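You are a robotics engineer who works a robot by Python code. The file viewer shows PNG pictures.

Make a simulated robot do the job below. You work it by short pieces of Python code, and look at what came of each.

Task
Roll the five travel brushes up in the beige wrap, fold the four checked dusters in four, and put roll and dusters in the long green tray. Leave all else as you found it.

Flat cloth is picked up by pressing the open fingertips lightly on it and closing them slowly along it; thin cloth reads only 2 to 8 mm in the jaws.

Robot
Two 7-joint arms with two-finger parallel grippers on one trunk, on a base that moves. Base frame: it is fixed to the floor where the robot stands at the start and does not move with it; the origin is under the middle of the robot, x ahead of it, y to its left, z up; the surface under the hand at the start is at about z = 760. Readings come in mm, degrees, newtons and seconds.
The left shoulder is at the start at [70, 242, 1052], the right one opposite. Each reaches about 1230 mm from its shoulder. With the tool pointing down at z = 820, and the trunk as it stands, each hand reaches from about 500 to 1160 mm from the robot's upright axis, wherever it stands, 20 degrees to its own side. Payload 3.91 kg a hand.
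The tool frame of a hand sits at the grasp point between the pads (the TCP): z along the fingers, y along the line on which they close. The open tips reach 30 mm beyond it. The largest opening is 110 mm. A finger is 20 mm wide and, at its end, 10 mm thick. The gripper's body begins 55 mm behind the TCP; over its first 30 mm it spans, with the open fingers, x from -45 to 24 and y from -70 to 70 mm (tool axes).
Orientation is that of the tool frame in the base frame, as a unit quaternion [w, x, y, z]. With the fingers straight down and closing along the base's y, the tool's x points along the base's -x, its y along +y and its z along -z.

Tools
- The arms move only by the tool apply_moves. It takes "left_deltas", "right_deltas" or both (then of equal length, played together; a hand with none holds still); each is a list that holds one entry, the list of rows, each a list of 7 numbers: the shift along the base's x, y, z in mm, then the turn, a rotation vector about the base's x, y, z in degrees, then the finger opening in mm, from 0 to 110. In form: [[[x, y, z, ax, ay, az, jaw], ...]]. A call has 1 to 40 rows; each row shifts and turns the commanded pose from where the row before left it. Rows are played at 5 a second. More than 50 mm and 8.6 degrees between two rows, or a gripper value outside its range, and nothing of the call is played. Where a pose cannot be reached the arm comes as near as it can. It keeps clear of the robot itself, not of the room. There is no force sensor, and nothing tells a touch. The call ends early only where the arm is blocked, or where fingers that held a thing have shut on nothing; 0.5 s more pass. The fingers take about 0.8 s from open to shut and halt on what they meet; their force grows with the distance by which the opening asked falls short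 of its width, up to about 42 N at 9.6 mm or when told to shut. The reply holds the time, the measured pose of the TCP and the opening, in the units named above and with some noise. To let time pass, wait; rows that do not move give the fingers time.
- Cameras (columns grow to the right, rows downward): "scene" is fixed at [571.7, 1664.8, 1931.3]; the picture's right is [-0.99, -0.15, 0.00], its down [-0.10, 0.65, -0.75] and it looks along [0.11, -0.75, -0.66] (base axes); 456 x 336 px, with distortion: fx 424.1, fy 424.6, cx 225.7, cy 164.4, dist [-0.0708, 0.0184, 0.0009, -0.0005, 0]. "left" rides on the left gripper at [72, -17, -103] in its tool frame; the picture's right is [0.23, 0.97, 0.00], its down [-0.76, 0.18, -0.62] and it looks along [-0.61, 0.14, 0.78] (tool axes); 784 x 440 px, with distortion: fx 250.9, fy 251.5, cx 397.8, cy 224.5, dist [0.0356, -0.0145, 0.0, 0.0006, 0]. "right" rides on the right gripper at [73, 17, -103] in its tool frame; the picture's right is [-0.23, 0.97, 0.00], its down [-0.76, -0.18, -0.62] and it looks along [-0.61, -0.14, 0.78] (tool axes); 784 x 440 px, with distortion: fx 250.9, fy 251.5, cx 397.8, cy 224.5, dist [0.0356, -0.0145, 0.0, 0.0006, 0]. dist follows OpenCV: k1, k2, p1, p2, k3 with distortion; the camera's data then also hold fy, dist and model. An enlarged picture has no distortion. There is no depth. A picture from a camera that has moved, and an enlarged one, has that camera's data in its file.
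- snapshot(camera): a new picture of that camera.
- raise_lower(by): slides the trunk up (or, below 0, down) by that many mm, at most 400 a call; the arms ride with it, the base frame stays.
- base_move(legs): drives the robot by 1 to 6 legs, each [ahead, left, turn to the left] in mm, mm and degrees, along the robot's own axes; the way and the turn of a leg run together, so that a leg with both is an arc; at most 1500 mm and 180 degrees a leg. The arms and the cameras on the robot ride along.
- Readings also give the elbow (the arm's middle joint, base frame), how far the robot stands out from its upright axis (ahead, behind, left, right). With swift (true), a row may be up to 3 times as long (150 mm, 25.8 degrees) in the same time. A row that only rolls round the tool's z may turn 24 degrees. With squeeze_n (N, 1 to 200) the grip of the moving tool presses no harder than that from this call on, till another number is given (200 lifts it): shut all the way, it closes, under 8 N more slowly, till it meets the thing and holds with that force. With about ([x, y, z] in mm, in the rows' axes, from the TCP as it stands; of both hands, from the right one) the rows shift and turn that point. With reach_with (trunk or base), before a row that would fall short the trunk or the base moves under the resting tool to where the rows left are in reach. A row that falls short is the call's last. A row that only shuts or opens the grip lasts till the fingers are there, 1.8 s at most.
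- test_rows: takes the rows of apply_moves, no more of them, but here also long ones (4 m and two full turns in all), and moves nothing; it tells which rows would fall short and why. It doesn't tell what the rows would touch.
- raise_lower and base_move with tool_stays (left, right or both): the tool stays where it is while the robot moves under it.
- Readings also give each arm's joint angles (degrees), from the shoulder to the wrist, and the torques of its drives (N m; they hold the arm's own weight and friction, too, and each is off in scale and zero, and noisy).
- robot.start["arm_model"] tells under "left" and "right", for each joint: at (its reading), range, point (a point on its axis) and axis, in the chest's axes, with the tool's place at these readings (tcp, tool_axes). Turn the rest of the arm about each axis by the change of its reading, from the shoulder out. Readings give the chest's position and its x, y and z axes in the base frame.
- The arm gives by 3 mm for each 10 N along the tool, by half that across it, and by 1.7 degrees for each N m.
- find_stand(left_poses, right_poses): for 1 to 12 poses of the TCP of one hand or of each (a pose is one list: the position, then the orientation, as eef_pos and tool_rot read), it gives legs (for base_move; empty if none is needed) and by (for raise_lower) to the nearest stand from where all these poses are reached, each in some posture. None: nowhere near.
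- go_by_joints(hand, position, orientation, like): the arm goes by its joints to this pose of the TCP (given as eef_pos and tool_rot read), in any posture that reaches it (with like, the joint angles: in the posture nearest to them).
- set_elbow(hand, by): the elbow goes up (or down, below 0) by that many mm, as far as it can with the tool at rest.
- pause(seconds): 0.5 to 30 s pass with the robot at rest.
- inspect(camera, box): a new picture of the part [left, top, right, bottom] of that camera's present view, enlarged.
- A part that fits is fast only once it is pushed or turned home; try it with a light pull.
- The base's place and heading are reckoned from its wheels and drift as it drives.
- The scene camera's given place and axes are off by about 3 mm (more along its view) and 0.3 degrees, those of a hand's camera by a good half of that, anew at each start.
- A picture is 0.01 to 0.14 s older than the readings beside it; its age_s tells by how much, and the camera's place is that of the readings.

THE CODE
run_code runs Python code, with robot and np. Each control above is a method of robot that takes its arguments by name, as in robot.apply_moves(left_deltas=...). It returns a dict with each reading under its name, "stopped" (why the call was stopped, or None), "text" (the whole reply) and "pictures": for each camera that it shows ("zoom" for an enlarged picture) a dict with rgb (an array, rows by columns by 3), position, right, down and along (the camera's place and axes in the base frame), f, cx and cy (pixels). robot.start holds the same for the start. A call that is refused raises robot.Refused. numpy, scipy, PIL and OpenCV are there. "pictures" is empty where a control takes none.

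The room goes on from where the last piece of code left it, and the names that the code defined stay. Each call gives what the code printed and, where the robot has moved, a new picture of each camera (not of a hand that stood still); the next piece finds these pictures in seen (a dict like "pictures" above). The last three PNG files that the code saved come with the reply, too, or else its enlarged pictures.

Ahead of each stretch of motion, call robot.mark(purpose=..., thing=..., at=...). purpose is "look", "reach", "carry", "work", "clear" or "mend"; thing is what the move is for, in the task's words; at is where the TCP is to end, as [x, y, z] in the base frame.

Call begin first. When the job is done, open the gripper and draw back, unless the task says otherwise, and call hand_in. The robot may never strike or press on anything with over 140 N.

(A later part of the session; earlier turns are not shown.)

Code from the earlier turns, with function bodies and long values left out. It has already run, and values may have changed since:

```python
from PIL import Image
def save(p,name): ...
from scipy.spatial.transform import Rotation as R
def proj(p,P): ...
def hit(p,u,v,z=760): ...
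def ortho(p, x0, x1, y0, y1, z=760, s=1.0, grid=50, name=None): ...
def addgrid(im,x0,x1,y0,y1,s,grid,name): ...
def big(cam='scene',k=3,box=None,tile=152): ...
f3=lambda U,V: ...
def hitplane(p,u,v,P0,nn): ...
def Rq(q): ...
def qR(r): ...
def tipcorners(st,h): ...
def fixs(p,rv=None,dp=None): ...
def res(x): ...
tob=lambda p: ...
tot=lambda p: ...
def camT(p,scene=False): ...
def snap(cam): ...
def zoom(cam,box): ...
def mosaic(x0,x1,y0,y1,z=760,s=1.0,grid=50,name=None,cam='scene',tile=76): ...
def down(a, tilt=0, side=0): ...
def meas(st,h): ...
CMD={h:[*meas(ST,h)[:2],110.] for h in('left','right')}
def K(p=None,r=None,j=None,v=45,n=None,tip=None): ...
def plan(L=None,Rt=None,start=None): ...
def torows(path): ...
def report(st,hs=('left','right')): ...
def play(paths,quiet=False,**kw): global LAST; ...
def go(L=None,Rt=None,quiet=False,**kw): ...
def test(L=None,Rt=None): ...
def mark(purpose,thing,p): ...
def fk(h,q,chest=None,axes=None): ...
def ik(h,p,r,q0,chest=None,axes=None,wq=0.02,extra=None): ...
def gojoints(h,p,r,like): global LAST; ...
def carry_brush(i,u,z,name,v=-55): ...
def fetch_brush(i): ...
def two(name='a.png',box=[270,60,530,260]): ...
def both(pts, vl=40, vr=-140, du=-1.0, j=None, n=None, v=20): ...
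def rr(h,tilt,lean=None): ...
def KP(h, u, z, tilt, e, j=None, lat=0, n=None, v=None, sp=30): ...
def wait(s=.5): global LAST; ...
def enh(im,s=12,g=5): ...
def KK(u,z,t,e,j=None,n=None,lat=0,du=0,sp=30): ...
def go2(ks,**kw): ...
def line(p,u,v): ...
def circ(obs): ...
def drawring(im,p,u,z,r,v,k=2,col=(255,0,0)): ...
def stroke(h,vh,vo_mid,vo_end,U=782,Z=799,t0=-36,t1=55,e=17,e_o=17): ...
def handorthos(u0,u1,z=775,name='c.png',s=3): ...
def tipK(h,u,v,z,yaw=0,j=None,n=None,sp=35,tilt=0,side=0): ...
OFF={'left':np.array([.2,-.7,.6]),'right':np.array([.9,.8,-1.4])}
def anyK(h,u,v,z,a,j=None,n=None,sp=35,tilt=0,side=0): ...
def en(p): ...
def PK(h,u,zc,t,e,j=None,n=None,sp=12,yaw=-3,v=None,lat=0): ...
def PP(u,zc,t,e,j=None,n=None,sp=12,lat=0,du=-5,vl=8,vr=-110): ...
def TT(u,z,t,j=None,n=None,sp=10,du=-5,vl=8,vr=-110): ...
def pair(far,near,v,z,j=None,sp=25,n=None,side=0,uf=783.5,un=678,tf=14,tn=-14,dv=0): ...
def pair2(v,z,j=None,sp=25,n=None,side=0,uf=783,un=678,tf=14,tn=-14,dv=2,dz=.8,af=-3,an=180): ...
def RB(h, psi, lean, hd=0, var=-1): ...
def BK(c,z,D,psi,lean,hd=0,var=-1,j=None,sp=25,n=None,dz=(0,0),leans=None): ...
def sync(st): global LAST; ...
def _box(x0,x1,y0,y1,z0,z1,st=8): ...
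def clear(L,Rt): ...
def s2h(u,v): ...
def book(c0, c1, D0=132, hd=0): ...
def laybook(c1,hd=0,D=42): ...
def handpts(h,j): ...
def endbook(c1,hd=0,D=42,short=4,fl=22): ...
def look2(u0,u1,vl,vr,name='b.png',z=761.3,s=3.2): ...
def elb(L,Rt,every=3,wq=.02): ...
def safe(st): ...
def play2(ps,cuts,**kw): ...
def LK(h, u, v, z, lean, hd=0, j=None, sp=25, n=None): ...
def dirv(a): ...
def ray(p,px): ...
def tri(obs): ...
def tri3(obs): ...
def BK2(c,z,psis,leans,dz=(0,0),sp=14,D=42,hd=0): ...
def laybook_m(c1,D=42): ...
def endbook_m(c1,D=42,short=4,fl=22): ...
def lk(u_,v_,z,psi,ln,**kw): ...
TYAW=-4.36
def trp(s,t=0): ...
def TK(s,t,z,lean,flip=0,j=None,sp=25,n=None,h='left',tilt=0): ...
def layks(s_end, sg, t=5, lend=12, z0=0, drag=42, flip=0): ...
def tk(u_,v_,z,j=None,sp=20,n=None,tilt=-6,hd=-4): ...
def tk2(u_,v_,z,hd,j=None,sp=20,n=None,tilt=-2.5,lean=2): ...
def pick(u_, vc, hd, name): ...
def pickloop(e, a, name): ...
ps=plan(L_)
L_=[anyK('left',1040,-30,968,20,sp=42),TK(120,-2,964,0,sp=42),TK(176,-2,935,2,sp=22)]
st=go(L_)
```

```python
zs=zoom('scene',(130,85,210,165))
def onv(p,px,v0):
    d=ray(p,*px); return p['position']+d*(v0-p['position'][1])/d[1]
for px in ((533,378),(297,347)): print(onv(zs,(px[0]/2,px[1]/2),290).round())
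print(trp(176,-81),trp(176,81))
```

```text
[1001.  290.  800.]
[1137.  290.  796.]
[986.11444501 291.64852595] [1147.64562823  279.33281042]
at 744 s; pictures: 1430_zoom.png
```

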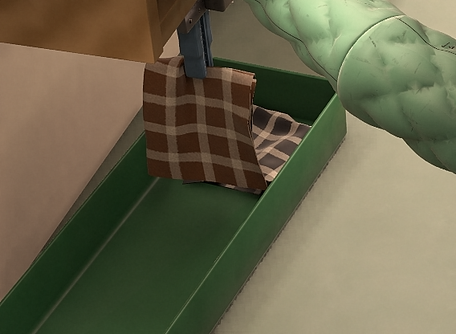

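```python
def lay2(s0,sg,t=-2,lend=30,flip=0,L=128):
    # s0: where the hand comes down; sg: direction
    tab=[(0,905,2,20),(2,884,6,14),(38,870,14,18),(76,845,22,20),(L-18,808,(28+lend)/2,18),(L,777,lend,12)]
    return [TK(s0+sg*d,t,z,sg*l,flip=flip,sp=sp) for d,z,l,sp in tab]
L_=lay2(162,1,t=-3); test(L_,[K()]); mark('carry','brown duster',(*trp(305,-3),803))
st=go(L_); safe(st)
Image.fromarray(zoom('scene',(125,95,205,170))['rgb']).resize((912,668),Image.LANCZOS).save('e.png')
ortho(snap('left'),970,1170,220,460,z=768,s=3.5,grid=10,name='d.png')
```

```text
15 every row is in reach
t 747.5 rows 15
left at [1073.4  415.2  803.2] err [-0.3  3.4  0.5] rot err [ 0.1 -0.3 -0.3] w 4.4 elbow [588. 639. 977.] q [84, 50, -84, 70, 115, -82, -168]
at 748 s; pictures: scene, left, e.png, d.png
```

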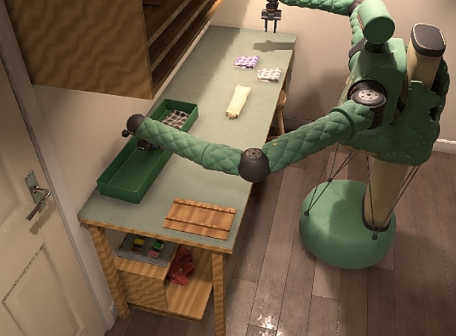

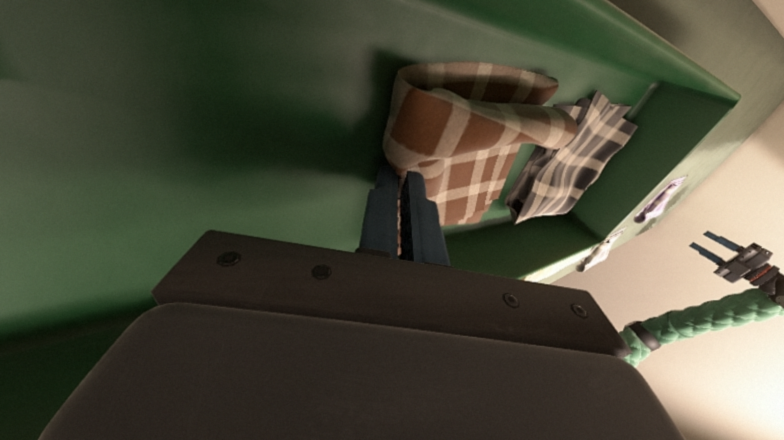

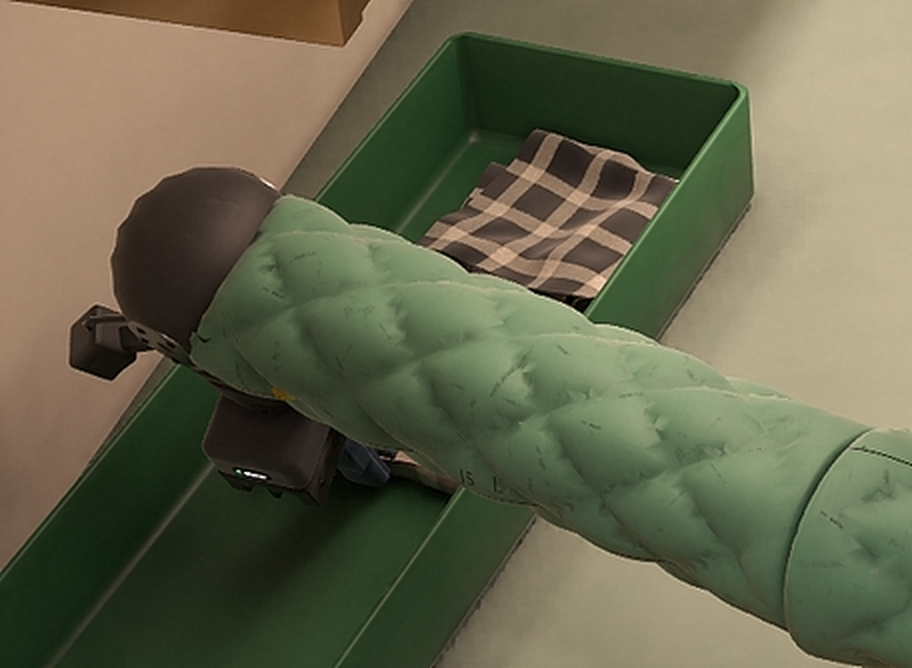

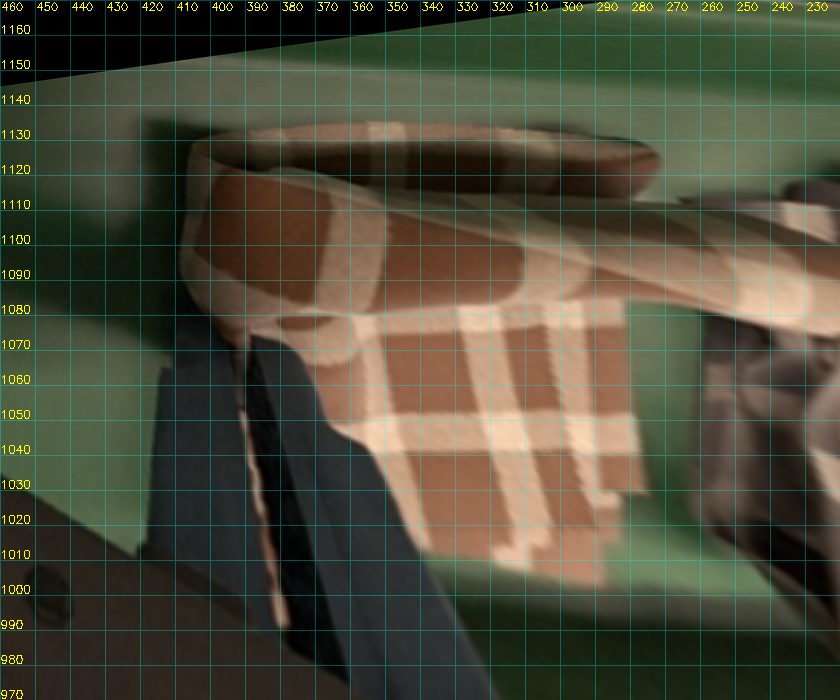

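```python
mark('clear','brown duster',(*trp(290,-3),885))
L_=[TK(291,-3,780,28,j=18,n=3),TK(300,-3,805,20,j=24,sp=13),TK(285,-3,858,0,j=30,sp=25)]
st=go(L_); safe(st)
Image.fromarray(zoom('scene',(125,95,205,170))['rgb']).resize((912,668),Image.LANCZOS).save('e.png')
ortho(snap('left'),970,1170,220,460,z=768,s=3.5,grid=10,name='d.png')
```

```text
t 750.4 rows 8
left at [1071.5  393.4  886.9] err [-0.6  1.6 -0.8] rot err [-0.1 -0.  -0.1] w 30.3 elbow [ 612.  612. 1063.] q [99, 46, -96, 77, 96, -92, -155]
at 750 s; pictures: scene, left, e.png, d.png
```

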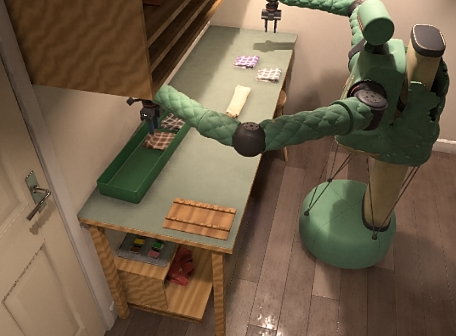

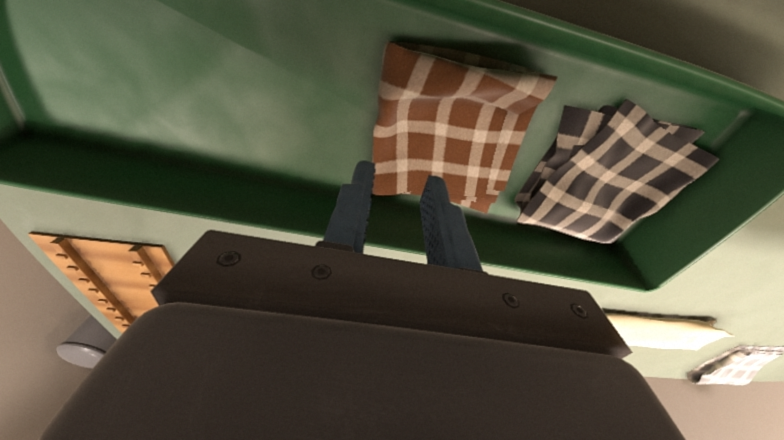

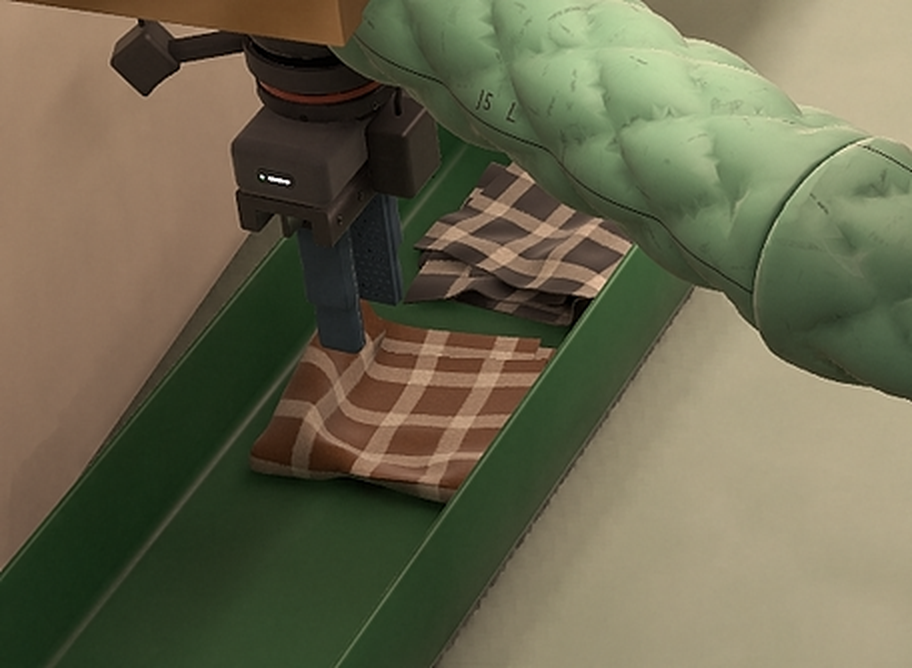

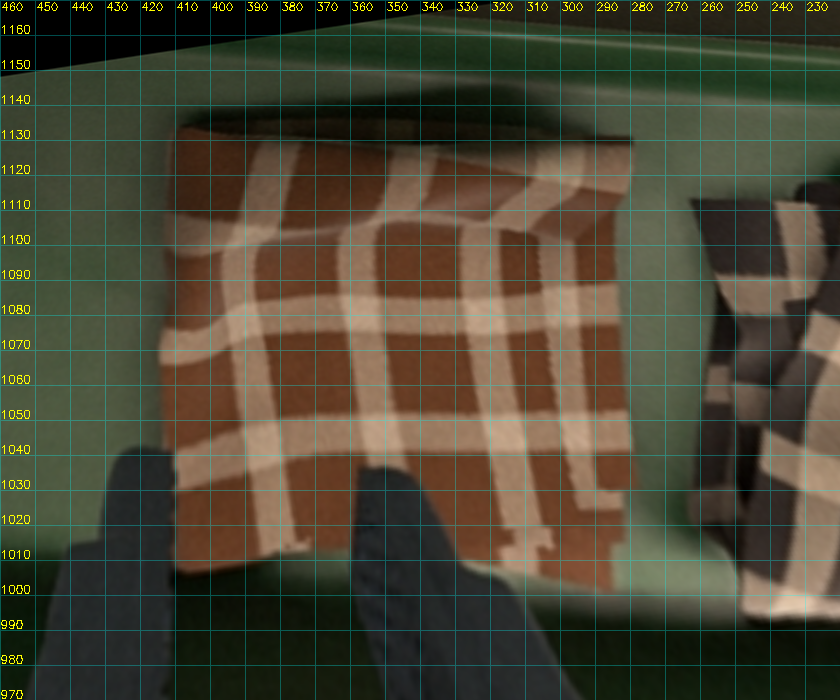

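```python
L_=[anyK('left',930,100,880,25,j=30,sp=46),anyK('left',740,-230,865,70,j=31,sp=46),anyK('left',648,-368,808,90,j=32,sp=30)]
test(L_,[K()]); clear(L_,[K()]); elb(L_,None,every=4)
L2=L_+[anyK('left',660,-368,762,90),anyK('left',720,-340,900,85),anyK('left',900,-50,965,45),TK(250,-3,965,0)]+lay2(308,1,t=-3,lend=14)
test(L2,[K()])
```

```text
22 every row is in reach
gap [955, 922, 882, 837, 789, 742, 696, 650, 607, 563, 520, 478, 436, 398, 362, 331, 305, 281, 257, 234, 215, 199, 188]
low [858, 860, 864, 868, 872, 875, 878, 879, 880, 879, 878, 877, 875, 873, 870, 868, 865, 859, 849, 837, 825, 815, 808]
left 0 [1072.  392.  888.] elbow [ 617.  600. 1063.] wrist [1072.  392. 1078.] [98, 45, -96, 75, 96, -91, -155] 0.0
left 4 [1003.  244.  902.] elbow [ 632.  581. 1078.] wrist [1003.  244. 1092.] [100, 43, -96, 90, 98, -91, -122] 0.0
left 8 [919.  76. 910.] elbow [ 676.  514. 1099.] wrist [ 919.   76. 1100.] [102, 34, -95, 100, 100, -89, -87] 0.0
left 12 [826. -90. 905.] elbow [ 724.  399. 1122.] wrist [ 826.  -90. 1095.] [103, 21, -95, 105, 102, -86, -49] 0.0
left 16 [ 740. -233.  895.] elbow [ 744.  265. 1140.] wrist [ 740. -233. 1085.] [105, 6, -96, 103, 103, -83, -15] 0.0
left 20 [ 671. -337.  855.] elbow [ 740.  151. 1131.] wrist [ 671. -337. 1045.] [104, -6, -97, 99, 103, -79, 6] 0.0
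left 22 [ 648. -371.  838.] elbow [ 734.  113. 1125.] wrist [ 648. -371. 1028.] [104, -10, -98, 97, 102, -78, 14] 0.0
71 left hand would fall short: row 39, 40 (row 39: joint 7 at its end (1 is at the shoulder); short by 25.0 mm and 2.0 degrees; another posture of the arm reaches the last pose; with reach_with the robot looks for a place from which the rows are in reach)
at 750 s; pictures: scene
```

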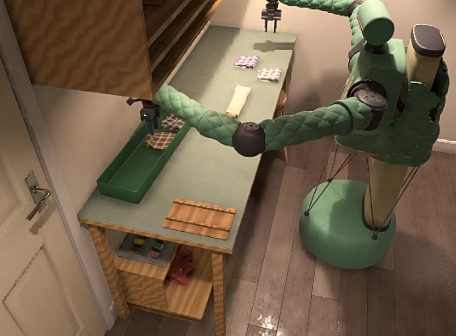

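```python
def TK2(s,t,z,lean,dy=0,flip=0,j=None,sp=25,n=None):
    q=trp(s,t); r=RB('left',90,lean,TYAW+dy)*R.from_euler('z',180*flip,degrees=True)
    return K(tip=np.array([q[0],q[1],z])+OFF['left'],r=r,j=j,v=sp,n=n)
def lay3(s0,t=-2,lend=6,dy=0,flip=0,L=128,lm=12):
    tab=[(0,905,2,0,20),(2,884,4,0,14),(38,870,lm*.7,.2,18),(76,845,lm,.5,20),(L-18,808,(lm+lend)/2,.8,18),(L,776,lend,1,12)]
    return [TK2(s0+d,t,z,l,dy*f,flip=flip,sp=sp) for d,z,l,f,sp in tab]
base_=L_+[anyK('left',660,-368,762,90),anyK('left',720,-340,900,85),anyK('left',900,-50,965,45),TK(250,-3,965,0)]
for lend,dy,lm in ((6,0,10),(6,4,10),(12,6,14)):
    print(lend,dy,lm); test(base_+lay3(305,-3,lend,dy,lm=lm),[K()])
mark('reach','grey duster',(648,-368,838))
st=play2(plan(L_),[12])
ortho(snap('left'),620,800,-450,-270,z=765,s=4.5,grid=10,name='c.png')
```

```text
6 0 10
71 every row is in reach
6 4 10
71 every row is in reach
12 6 14
71 every row is in reach
t 754.0 rows 12
left at [826.  -88.4 904.9] err [ 0.   1.5 -0.1] rot err [-0.  -0.4 -0. ] w 30.3 elbow [ 724.  409. 1115.] q [103, 21, -94, 106, 101, -87, -48]
t 757.1 rows 10
left at [ 647.8 -368.   837.8] err [-0.2  2.6  0.1] rot err [ 0.3  0.  -0.4] w 30.3 elbow [ 736.  122. 1119.] q [103, -10, -97, 98, 101, -80, 15]
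at 757 s; pictures: scene, left, c.png
```

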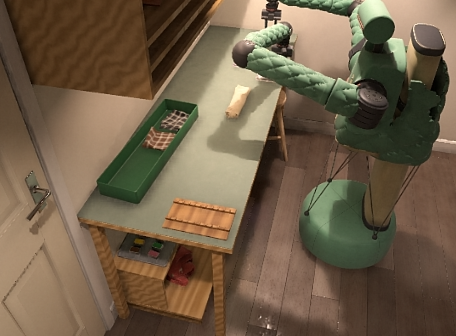

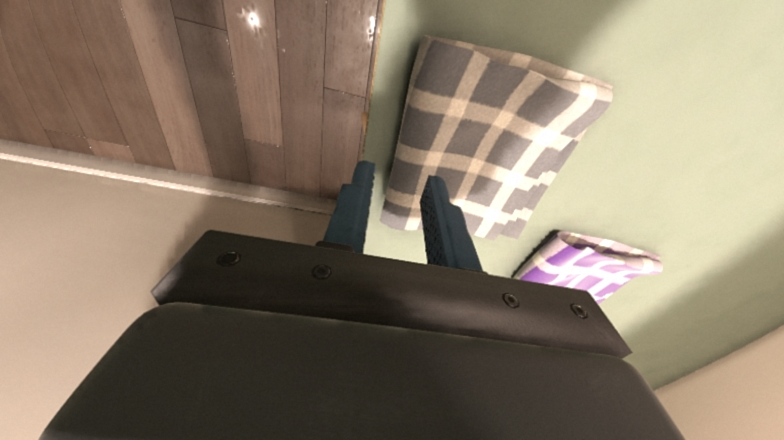

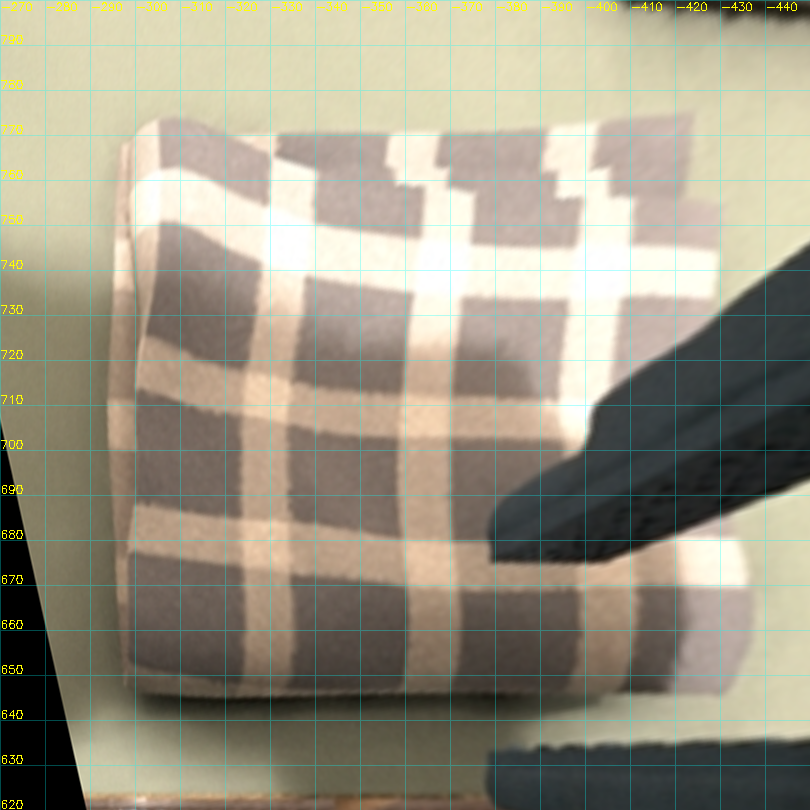

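```python
def pickloop(e,a,name,da=-90,fw=20):
    d=dirv(a+da); e=np.array(e,float); p=e+d*1; q=e+d*6; r=e+d*fw
    mark('reach',name,(q[0],q[1],792))
    st=go([anyK('left',p[0],p[1],788,a,j=30,sp=14),anyK('left',q[0],q[1],761.5,a,j=30,sp=9)])
    mark('carry',name,(r[0],r[1],792))
    CMD['left'][2]=29
    m=q+(r-q)*.3
    st=go([anyK('left',m[0],m[1],761.7,a,j=24,n=2),anyK('left',r[0],r[1],762,a,j=3,n=5)])
    return st
st=pickloop((645,-360),90,'grey duster')
ortho(snap('left'),620,800,-450,-270,z=765,s=4.5,grid=10,name='c.png')
Image.fromarray(zoom('left',(300,30,660,280))['rgb']).save('d.png')
```

```text
t 758.4 rows 5
left at [ 649.7 -359.7  793.2] err [-1.3  2.9  2. ] rot err [ 0.2 -0.1 -0.4] w 30.3 elbow [ 740.  125. 1096.] q [100, -9, -100, 99, 98, -77, 16]
t 760.5 rows 7
left at [ 664.1 -360.1  793.3] err [-0.9  2.5  1.6] rot err [ 0.3 -0.2 -0.4] w 5.1 elbow [ 741.  126. 1098.] q [101, -9, -100, 98, 99, -77, 14]
at 761 s; pictures: scene, left, c.png, d.png
```

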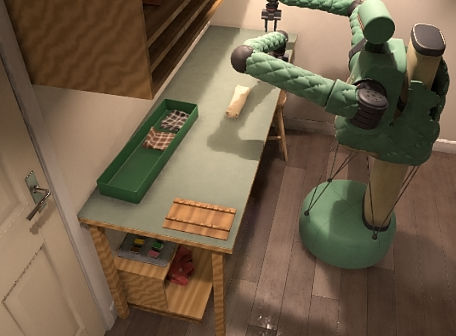

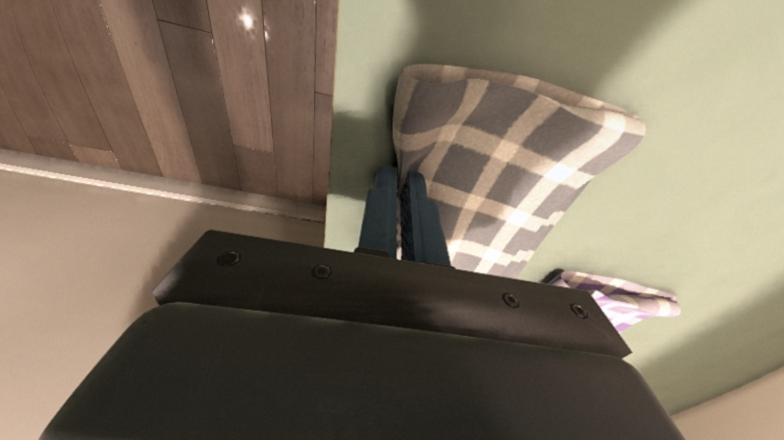

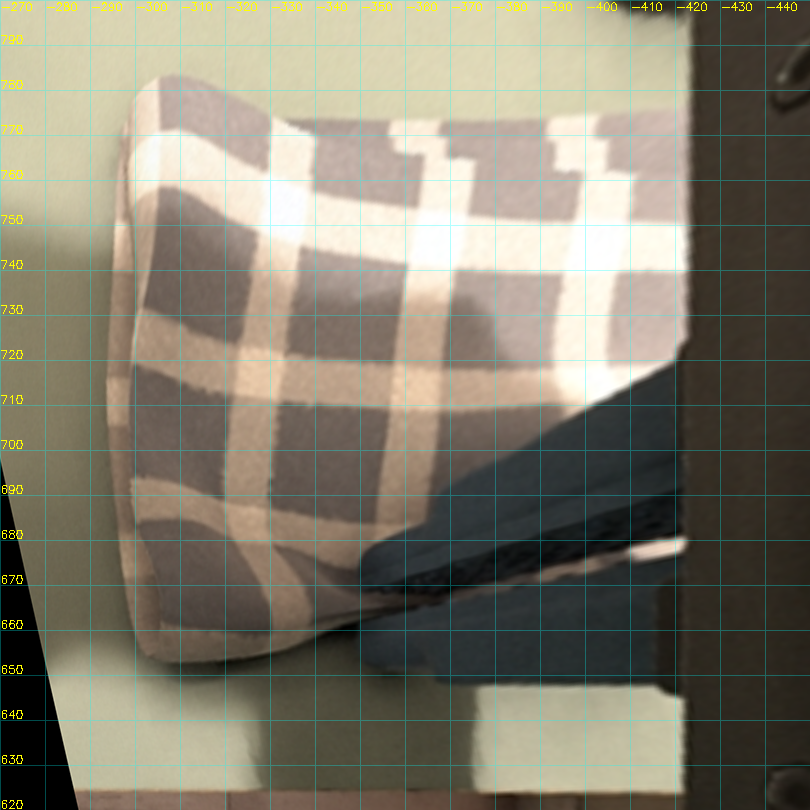

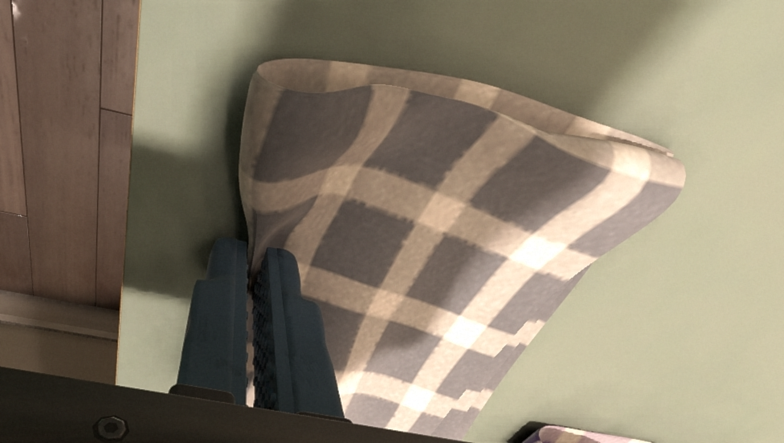

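```python
L_=[anyK('left',673,-360,795,90,sp=15),anyK('left',712,-355,872,86,sp=25),anyK('left',760,-270,955,70,sp=32),anyK('left',910,10,972,35,sp=44),TK(245,-3,968,0,sp=44),TK(306,-3,935,2,sp=22)]
test(L_,[K()]); elb(L_,None,every=6)
mark('carry','grey duster',(*trp(306,-3),965))
st=play2(plan(L_),[13])
zs=zoom('scene',(115,100,195,180)); Image.fromarray(zs['rgb']).resize((912,668),Image.LANCZOS).save('e.png')
```

```text
29 every row is in reach
left 0 [ 665. -363.  792.] elbow [ 742.  119. 1094.] wrist [ 665. -363.  982.] [100, -9, -100, 97, 99, -76, 13] 0.0
left 6 [ 715. -356.  907.] elbow [ 735.  141. 1143.] wrist [ 715. -357. 1097.] [105, -6, -94, 92, 105, -84, 1] 0.0
left 12 [ 800. -200.  993.] elbow [ 735.  296. 1159.] wrist [ 800. -200. 1183.] [106, 10, -89, 97, 106, -92, -34] 0.0
left 18 [ 930.   46. 1002.] elbow [ 688.  479. 1121.] wrist [ 930.   46. 1192.] [103, 31, -88, 95, 102, -97, -84] 0.0
left 24 [1055.  298.  999.] elbow [ 640.  562. 1096.] wrist [1055.  298. 1189.] [101, 41, -88, 77, 97, -100, -139] 0.0
left 29 [1074.  414.  965.] elbow [ 613.  597. 1074.] wrist [1074.  420. 1155.] [99, 46, -88, 71, 96, -98, -159] 0.0
t 763.6 rows 13
left at [ 821.6 -158.7  996.3] err [-0.   2.1 -0. ] rot err [ 0.3  0.  -0.4] w 4.8 elbow [ 732.  338. 1154.] q [106, 13, -88, 98, 106, -93, -41]
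t 767.2 rows 16
left at [1074.   416.4  965.4] err [0.1 2.6 0.7] rot err [-0.1 -0.2 -0.2] w 4.8 elbow [ 610.  614. 1073.] q [99, 46, -88, 74, 95, -99, -158]
at 767 s; pictures: scene, left, e.png
```

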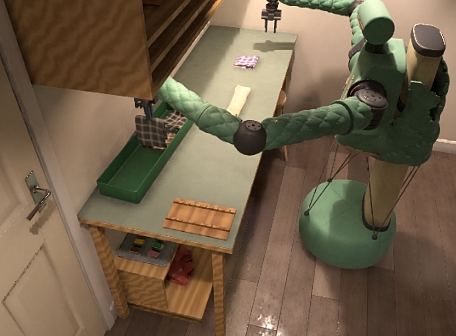

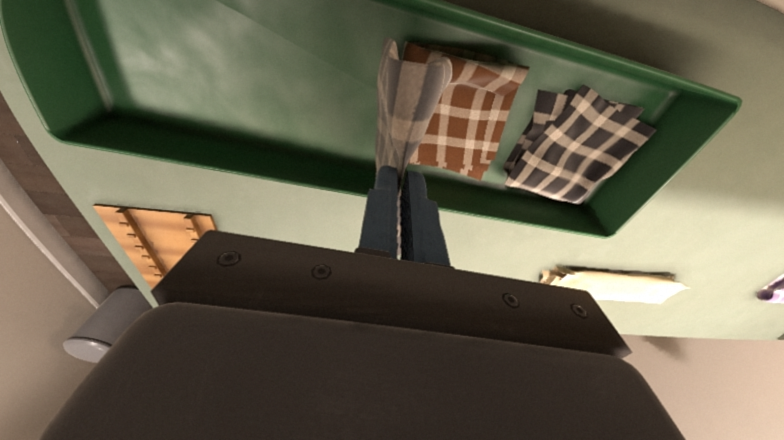

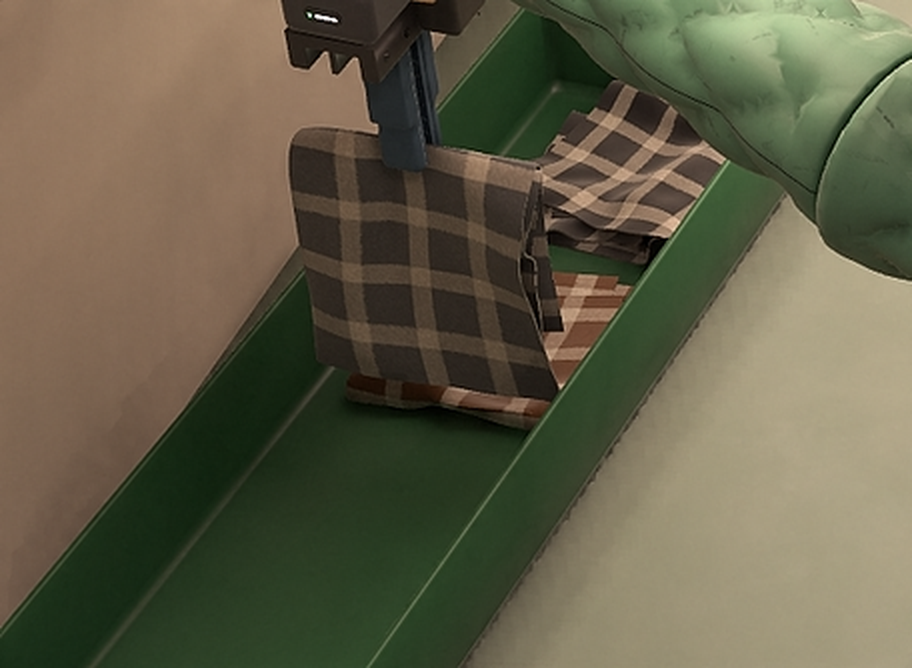

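```python
L_=lay3(310,-3,lend=10,dy=2,L=125,lm=12); test(L_,[K()])
mark('carry','grey duster',(*trp(440,-3),806))
st=go(L_); safe(st)
mark('clear','grey duster',(*trp(430,-3),888))
L_=[TK2(436,-3,779,9,2,j=18,n=3),TK2(446,-3,803,5,4,j=24,sp=13),TK2(430,-3,860,0,8,j=30,sp=25)]
test(L_,[K()]); st=go(L_); safe(st)
Image.fromarray(zoom('scene',(105,105,195,190))['rgb']).resize((912,668),Image.LANCZOS).save('e.png')
ortho(snap('left'),980,1190,380,740,z=768,s=3,grid=10,name='d.png')
```

```text
14 every row is in reach
t 772.3 rows 14
left at [1083.7  549.2  806.9] err [-0.1  2.7  1.7] rot err [-0.1 -0.  -0.2] w 4.8 elbow [581. 647. 996.] q [88, 52, -87, 64, 98, -89, -171]
8 every row is in reach
t 774.4 rows 8
left at [1083.1  538.9  890.3] err [-0.1  2.5  0.6] rot err [-0.2 -0.  -0.1] w 29.6 elbow [ 586.  641. 1042.] q [96, 50, -91, 67, 92, -95, -161]
at 774 s; pictures: scene, left, e.png, d.png
```

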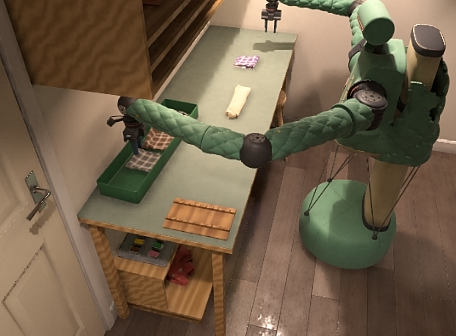

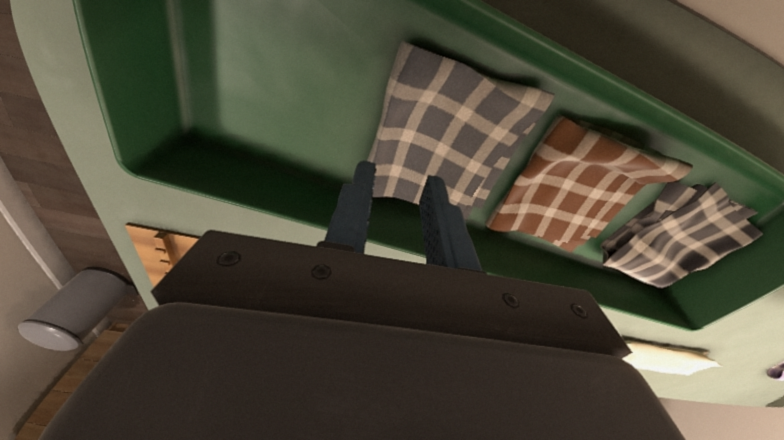

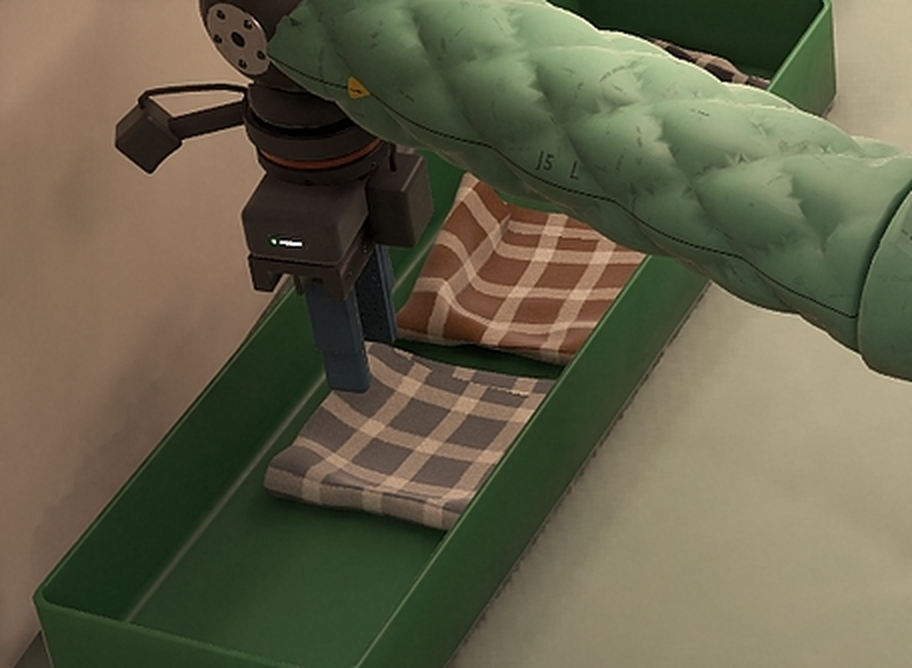

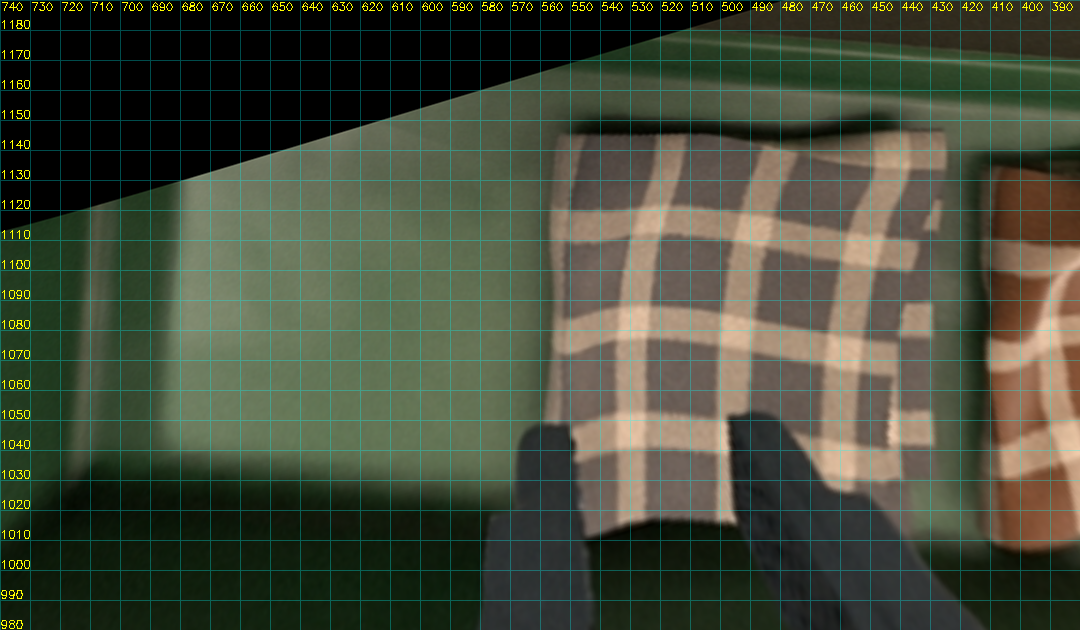

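```python
L_=[anyK('left',990,330,885,60,j=30,sp=46),anyK('left',905,60,890,130,j=30,sp=46),anyK('left',840,-230,880,200,j=31,sp=46),anyK('left',805,-450,840,252,j=32,sp=40),anyK('left',801,-476,808,266,j=32,sp=20)]
test(L_,[K()]); clear(L_,[K()]); elb(L_,None,every=6)
L2=L_+[anyK('left',820,-476,762,266),anyK('left',860,-470,890,262),anyK('left',930,-100,965,225),TK2(400,-3,965,0,flip=1)]+lay3(462,-3,lend=4,flip=1,L=122,lm=14)
test(L2,[K()])
```

```text
36 every row is in reach
gap [1095, 1072, 1046, 1017, 987, 958, 929, 903, 877, 852, 828, 797, 763, 730, 696, 661, 627, 595, 563, 533, 503, 475, 449, 421, 388, 355, 324, 293, 258, 215, 173, 133, 99, 74, 59, 45, 38]
low [860, 862, 866, 870, 874, 878, 880, 880, 880, 880, 880, 880, 880, 880, 880, 880, 880, 880, 880, 880, 880, 880, 880, 880, 880, 880, 880, 879, 877, 873, 868, 862, 855, 847, 839, 822, 808]
left 0 [1083.  536.  890.] elbow [ 593.  629. 1042.] wrist [1083.  536. 1080.] [95, 50, -91, 65, 92, -94, -161] 0.0
left 6 [1010.  377.  911.] elbow [ 584.  635. 1054.] wrist [1010.  377. 1101.] [97, 51, -90, 87, 94, -95, -97] 0.0
left 12 [949. 207. 918.] elbow [ 627.  589. 1070.] wrist [ 949.  207. 1108.] [99, 44, -91, 98, 97, -94, -34] 0.0
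left 18 [899.  35. 920.] elbow [ 691.  490. 1093.] wrist [ 899.   35. 1110.] [100, 31, -92, 101, 99, -91, 25] 0.0
left 24 [ 857. -147.  914.] elbow [ 740.  340. 1118.] wrist [ 857. -147. 1104.] [102, 14, -94, 96, 102, -88, 80] 0.0
left 30 [ 822. -344.  898.] elbow [ 740.  149. 1127.] wrist [ 821. -344. 1088.] [104, -6, -96, 81, 105, -84, 128] 0.0
left 36 [ 801. -479.  838.] elbow [ 702.    8. 1095.] wrist [ 801. -479. 1028.] [101, -22, -101, 64, 106, -81, 169] 0.0
93 every row is in reach
at 774 s; pictures: scene
```

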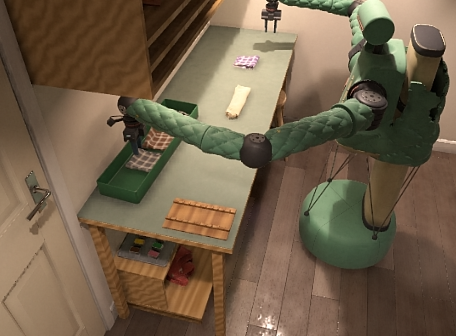

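```python
mark('reach','purple duster',(801,-476,838))
st=play2(plan(L_),[26])
ortho(snap('left'),770,950,-570,-390,z=765,s=4.5,grid=10,name='c.png')
```

```text
t 780.0 rows 26
left at [ 844.5 -206.4  910.7] err [-0.1  2.  -0.4] rot err [0.5 0.3 0. ] w 29.6 elbow [ 747.  291. 1120.] q [102, 8, -93, 94, 102, -88, 98]
t 782.6 rows 10
left at [ 800.8 -476.5  837.6] err [-0.2  2.1 -0.1] rot err [ 0.2  0.4 -0.4] w 32.6 elbow [ 705.   19. 1096.] q [101, -21, -100, 65, 105, -82, 170]
at 783 s; pictures: scene, left, c.png
```

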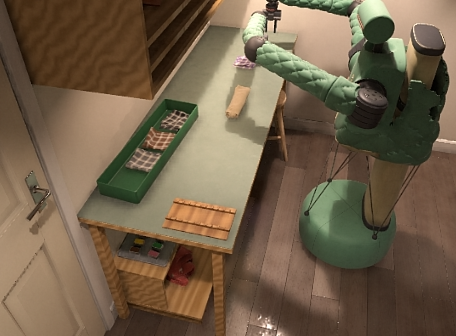

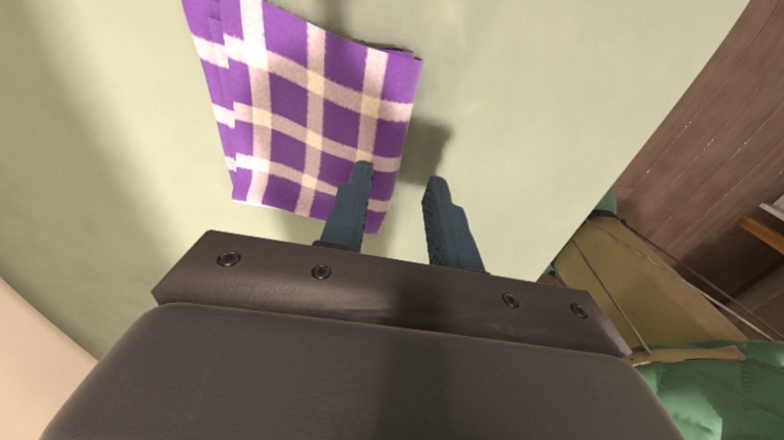

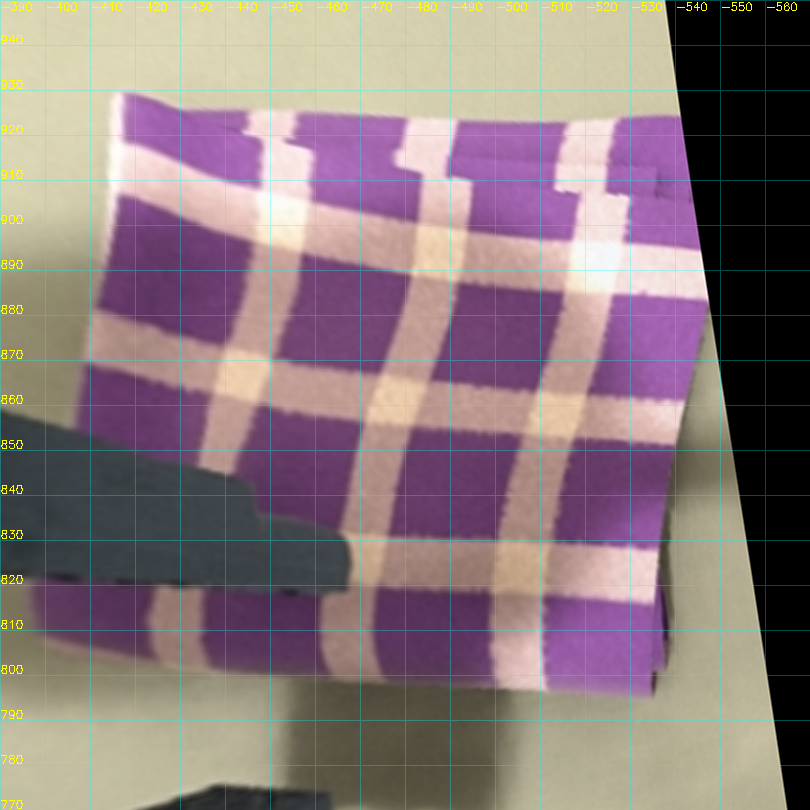

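```python
st=pickloop((799,-473),266,'purple duster',da=90)
ortho(snap('left'),770,950,-570,-390,z=765,s=4.5,grid=10,name='c.png')
Image.fromarray(zoom('scene',(222,45,272,80))['rgb']).save('d.png')
```

```text
t 784.0 rows 5
left at [ 804.3 -473.8  792.9] err [-0.7  2.2  1.7] rot err [ 0.2  0.2 -0.4] w 29.2 elbow [ 709.   20. 1068.] q [98, -21, -102, 65, 103, -80, 170]
t 786.0 rows 7
left at [ 817.5 -475.   792.8] err [-1.4  2.   1.1] rot err [ 0.1  0.4 -0.3] w 5.1 elbow [ 708.   16. 1069.] q [98, -22, -102, 63, 104, -80, 168]
at 786 s; pictures: scene, left, c.png, d.png
```

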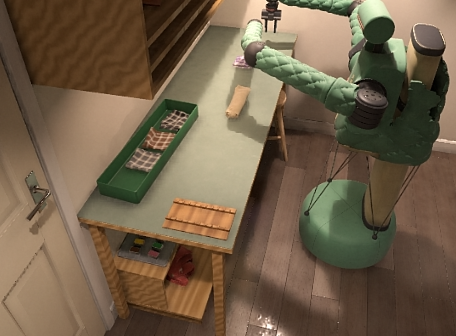

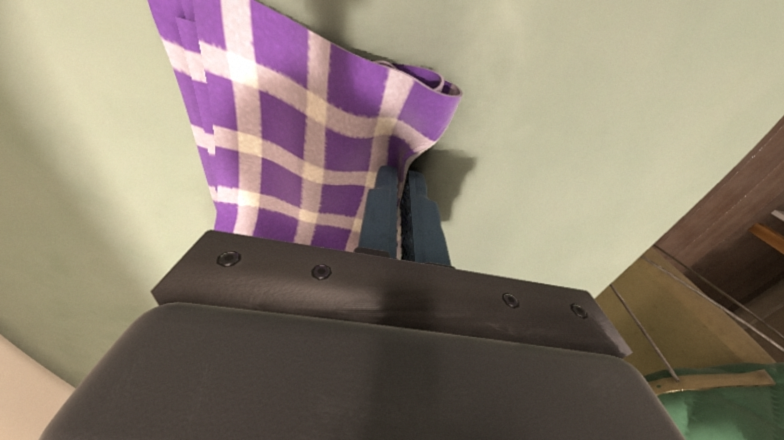

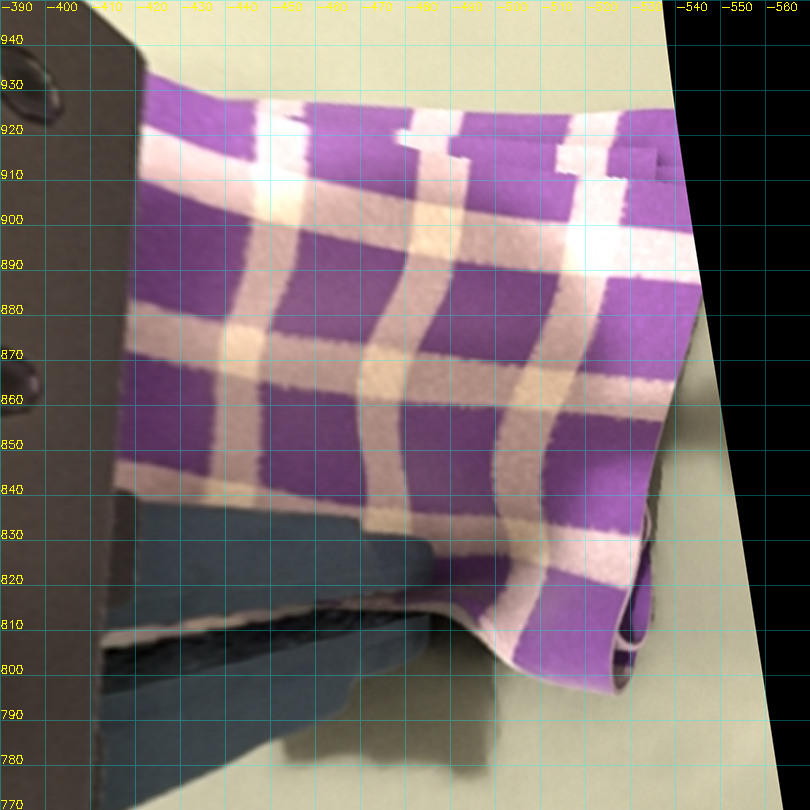

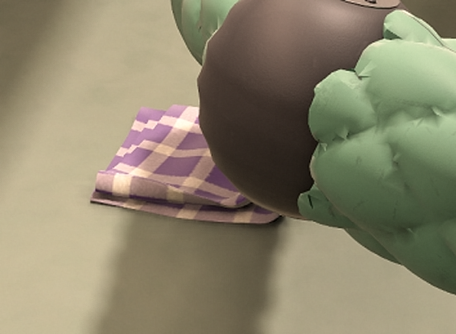

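```python
L_=[anyK('left',827,-470,795,265,sp=15),anyK('left',865,-450,872,260,sp=25),anyK('left',890,-340,955,245,sp=32),anyK('left',960,30,972,205,sp=44),TK2(395,-3,968,0,flip=1,sp=44),TK2(460,-3,935,2,flip=1,sp=22)]
test(L_,[K()]); clear(L_,[K()]); elb(L_,None,every=6)
mark('carry','purple duster',(*trp(460,-3),965))
ps=plan(L_); st=play({'left':ps['left'][:14]}); safe(st)
Image.fromarray(zoom('left',(290,0,540,240))['rgb']).save('c.png')
Image.fromarray(zoom('scene',(195,30,265,100))['rgb']).save('d.png')
```

```text
34 every row is in reach
gap [56, 50, 46, 48, 53, 61, 71, 87, 111, 140, 171, 200, 234, 273, 317, 363, 412, 462, 512, 560, 607, 656, 707, 758, 805, 853, 899, 943, 984, 1020, 1052, 1078, 1101, 1120, 1134]
low [762, 773, 789, 807, 829, 852, 873, 880, 880, 880, 880, 880, 880, 880, 880, 880, 880, 880, 880, 880, 880, 880, 880, 880, 880, 880, 880, 880, 880, 880, 880, 880, 880, 880, 880]
left 0 [ 819. -477.  792.] elbow [ 707.    4. 1065.] wrist [ 819. -477.  982.] [98, -22, -102, 62, 104, -79, 167] 0.0
left 6 [ 865. -452.  903.] elbow [ 707.   22. 1115.] wrist [ 865. -452. 1093.] [103, -19, -97, 58, 107, -86, 155] 0.0
left 12 [ 901. -288.  990.] elbow [ 736.  184. 1163.] wrist [ 901. -288. 1180.] [107, -1, -93, 74, 107, -91, 133] 0.0
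left 18 [ 950.  -23. 1001.] elbow [ 709.  414. 1147.] wrist [ 950.  -23. 1191.] [106, 23, -92, 89, 105, -94, 96] 0.0
left 24 [1018.  248. 1001.] elbow [ 635.  561. 1117.] wrist [1018.  248. 1191.] [104, 41, -92, 84, 101, -98, 56] 0.0
left 30 [1079.  486.  998.] elbow [ 600.  605. 1102.] wrist [1079.  486. 1188.] [103, 47, -93, 65, 96, -99, 15] 0.0
left 34 [1086.  567.  965.] elbow [ 592.  616. 1084.] wrist [1086.  574. 1154.] [101, 49, -93, 58, 96, -98, 5] 0.0
t 789.1 rows 13
left at [ 907.4 -246.2  994. ] err [-0.8  1.9  0.7] rot err [ 0.   0.  -0.1] w 5.1 elbow [ 738.  234. 1163.] q [107, 2, -92, 78, 106, -92, 128]
at 789 s; pictures: scene, left, c.png, d.png
```

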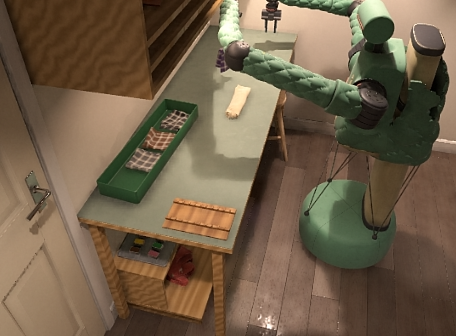

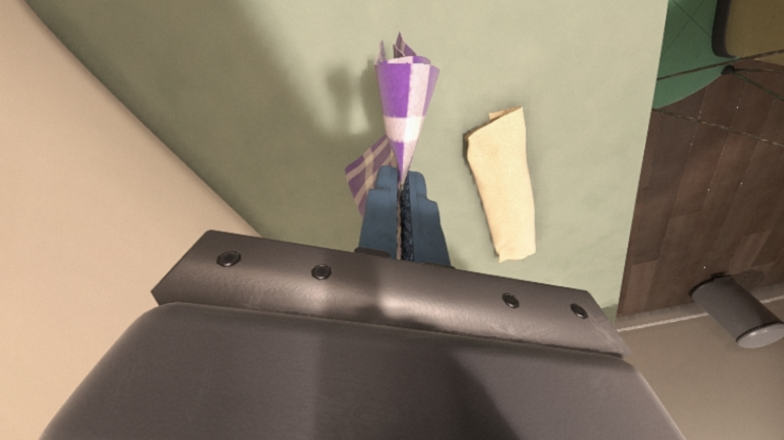

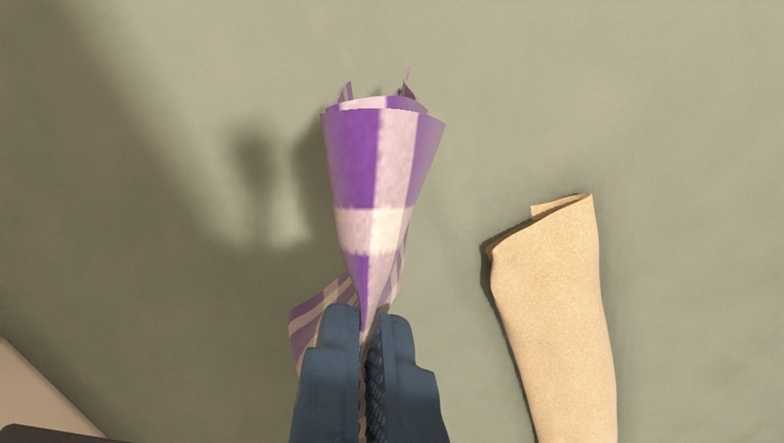

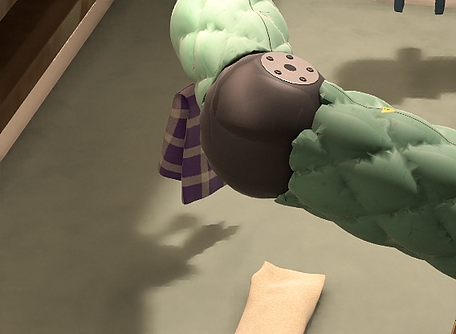

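```python
st=play({'left':ps['left'][13:]}); safe(st)
zs=zoom('scene',(95,115,175,200)); Image.fromarray(zs['rgb']).resize((912,668),Image.LANCZOS).save('e.png')
ortho(snap('left'),980,1210,480,750,z=828,s=3,grid=10,name='d.png')
```

```text
t 795.9 rows 21
left at [1085.1  569.3  965.3] err [-0.4  2.   0.6] rot err [ 0.4 -0.2 -0.3] w 4.8 elbow [ 586.  636. 1080.] q [101, 50, -92, 62, 95, -99, 7]
at 796 s; pictures: scene, left, e.png, d.png
```

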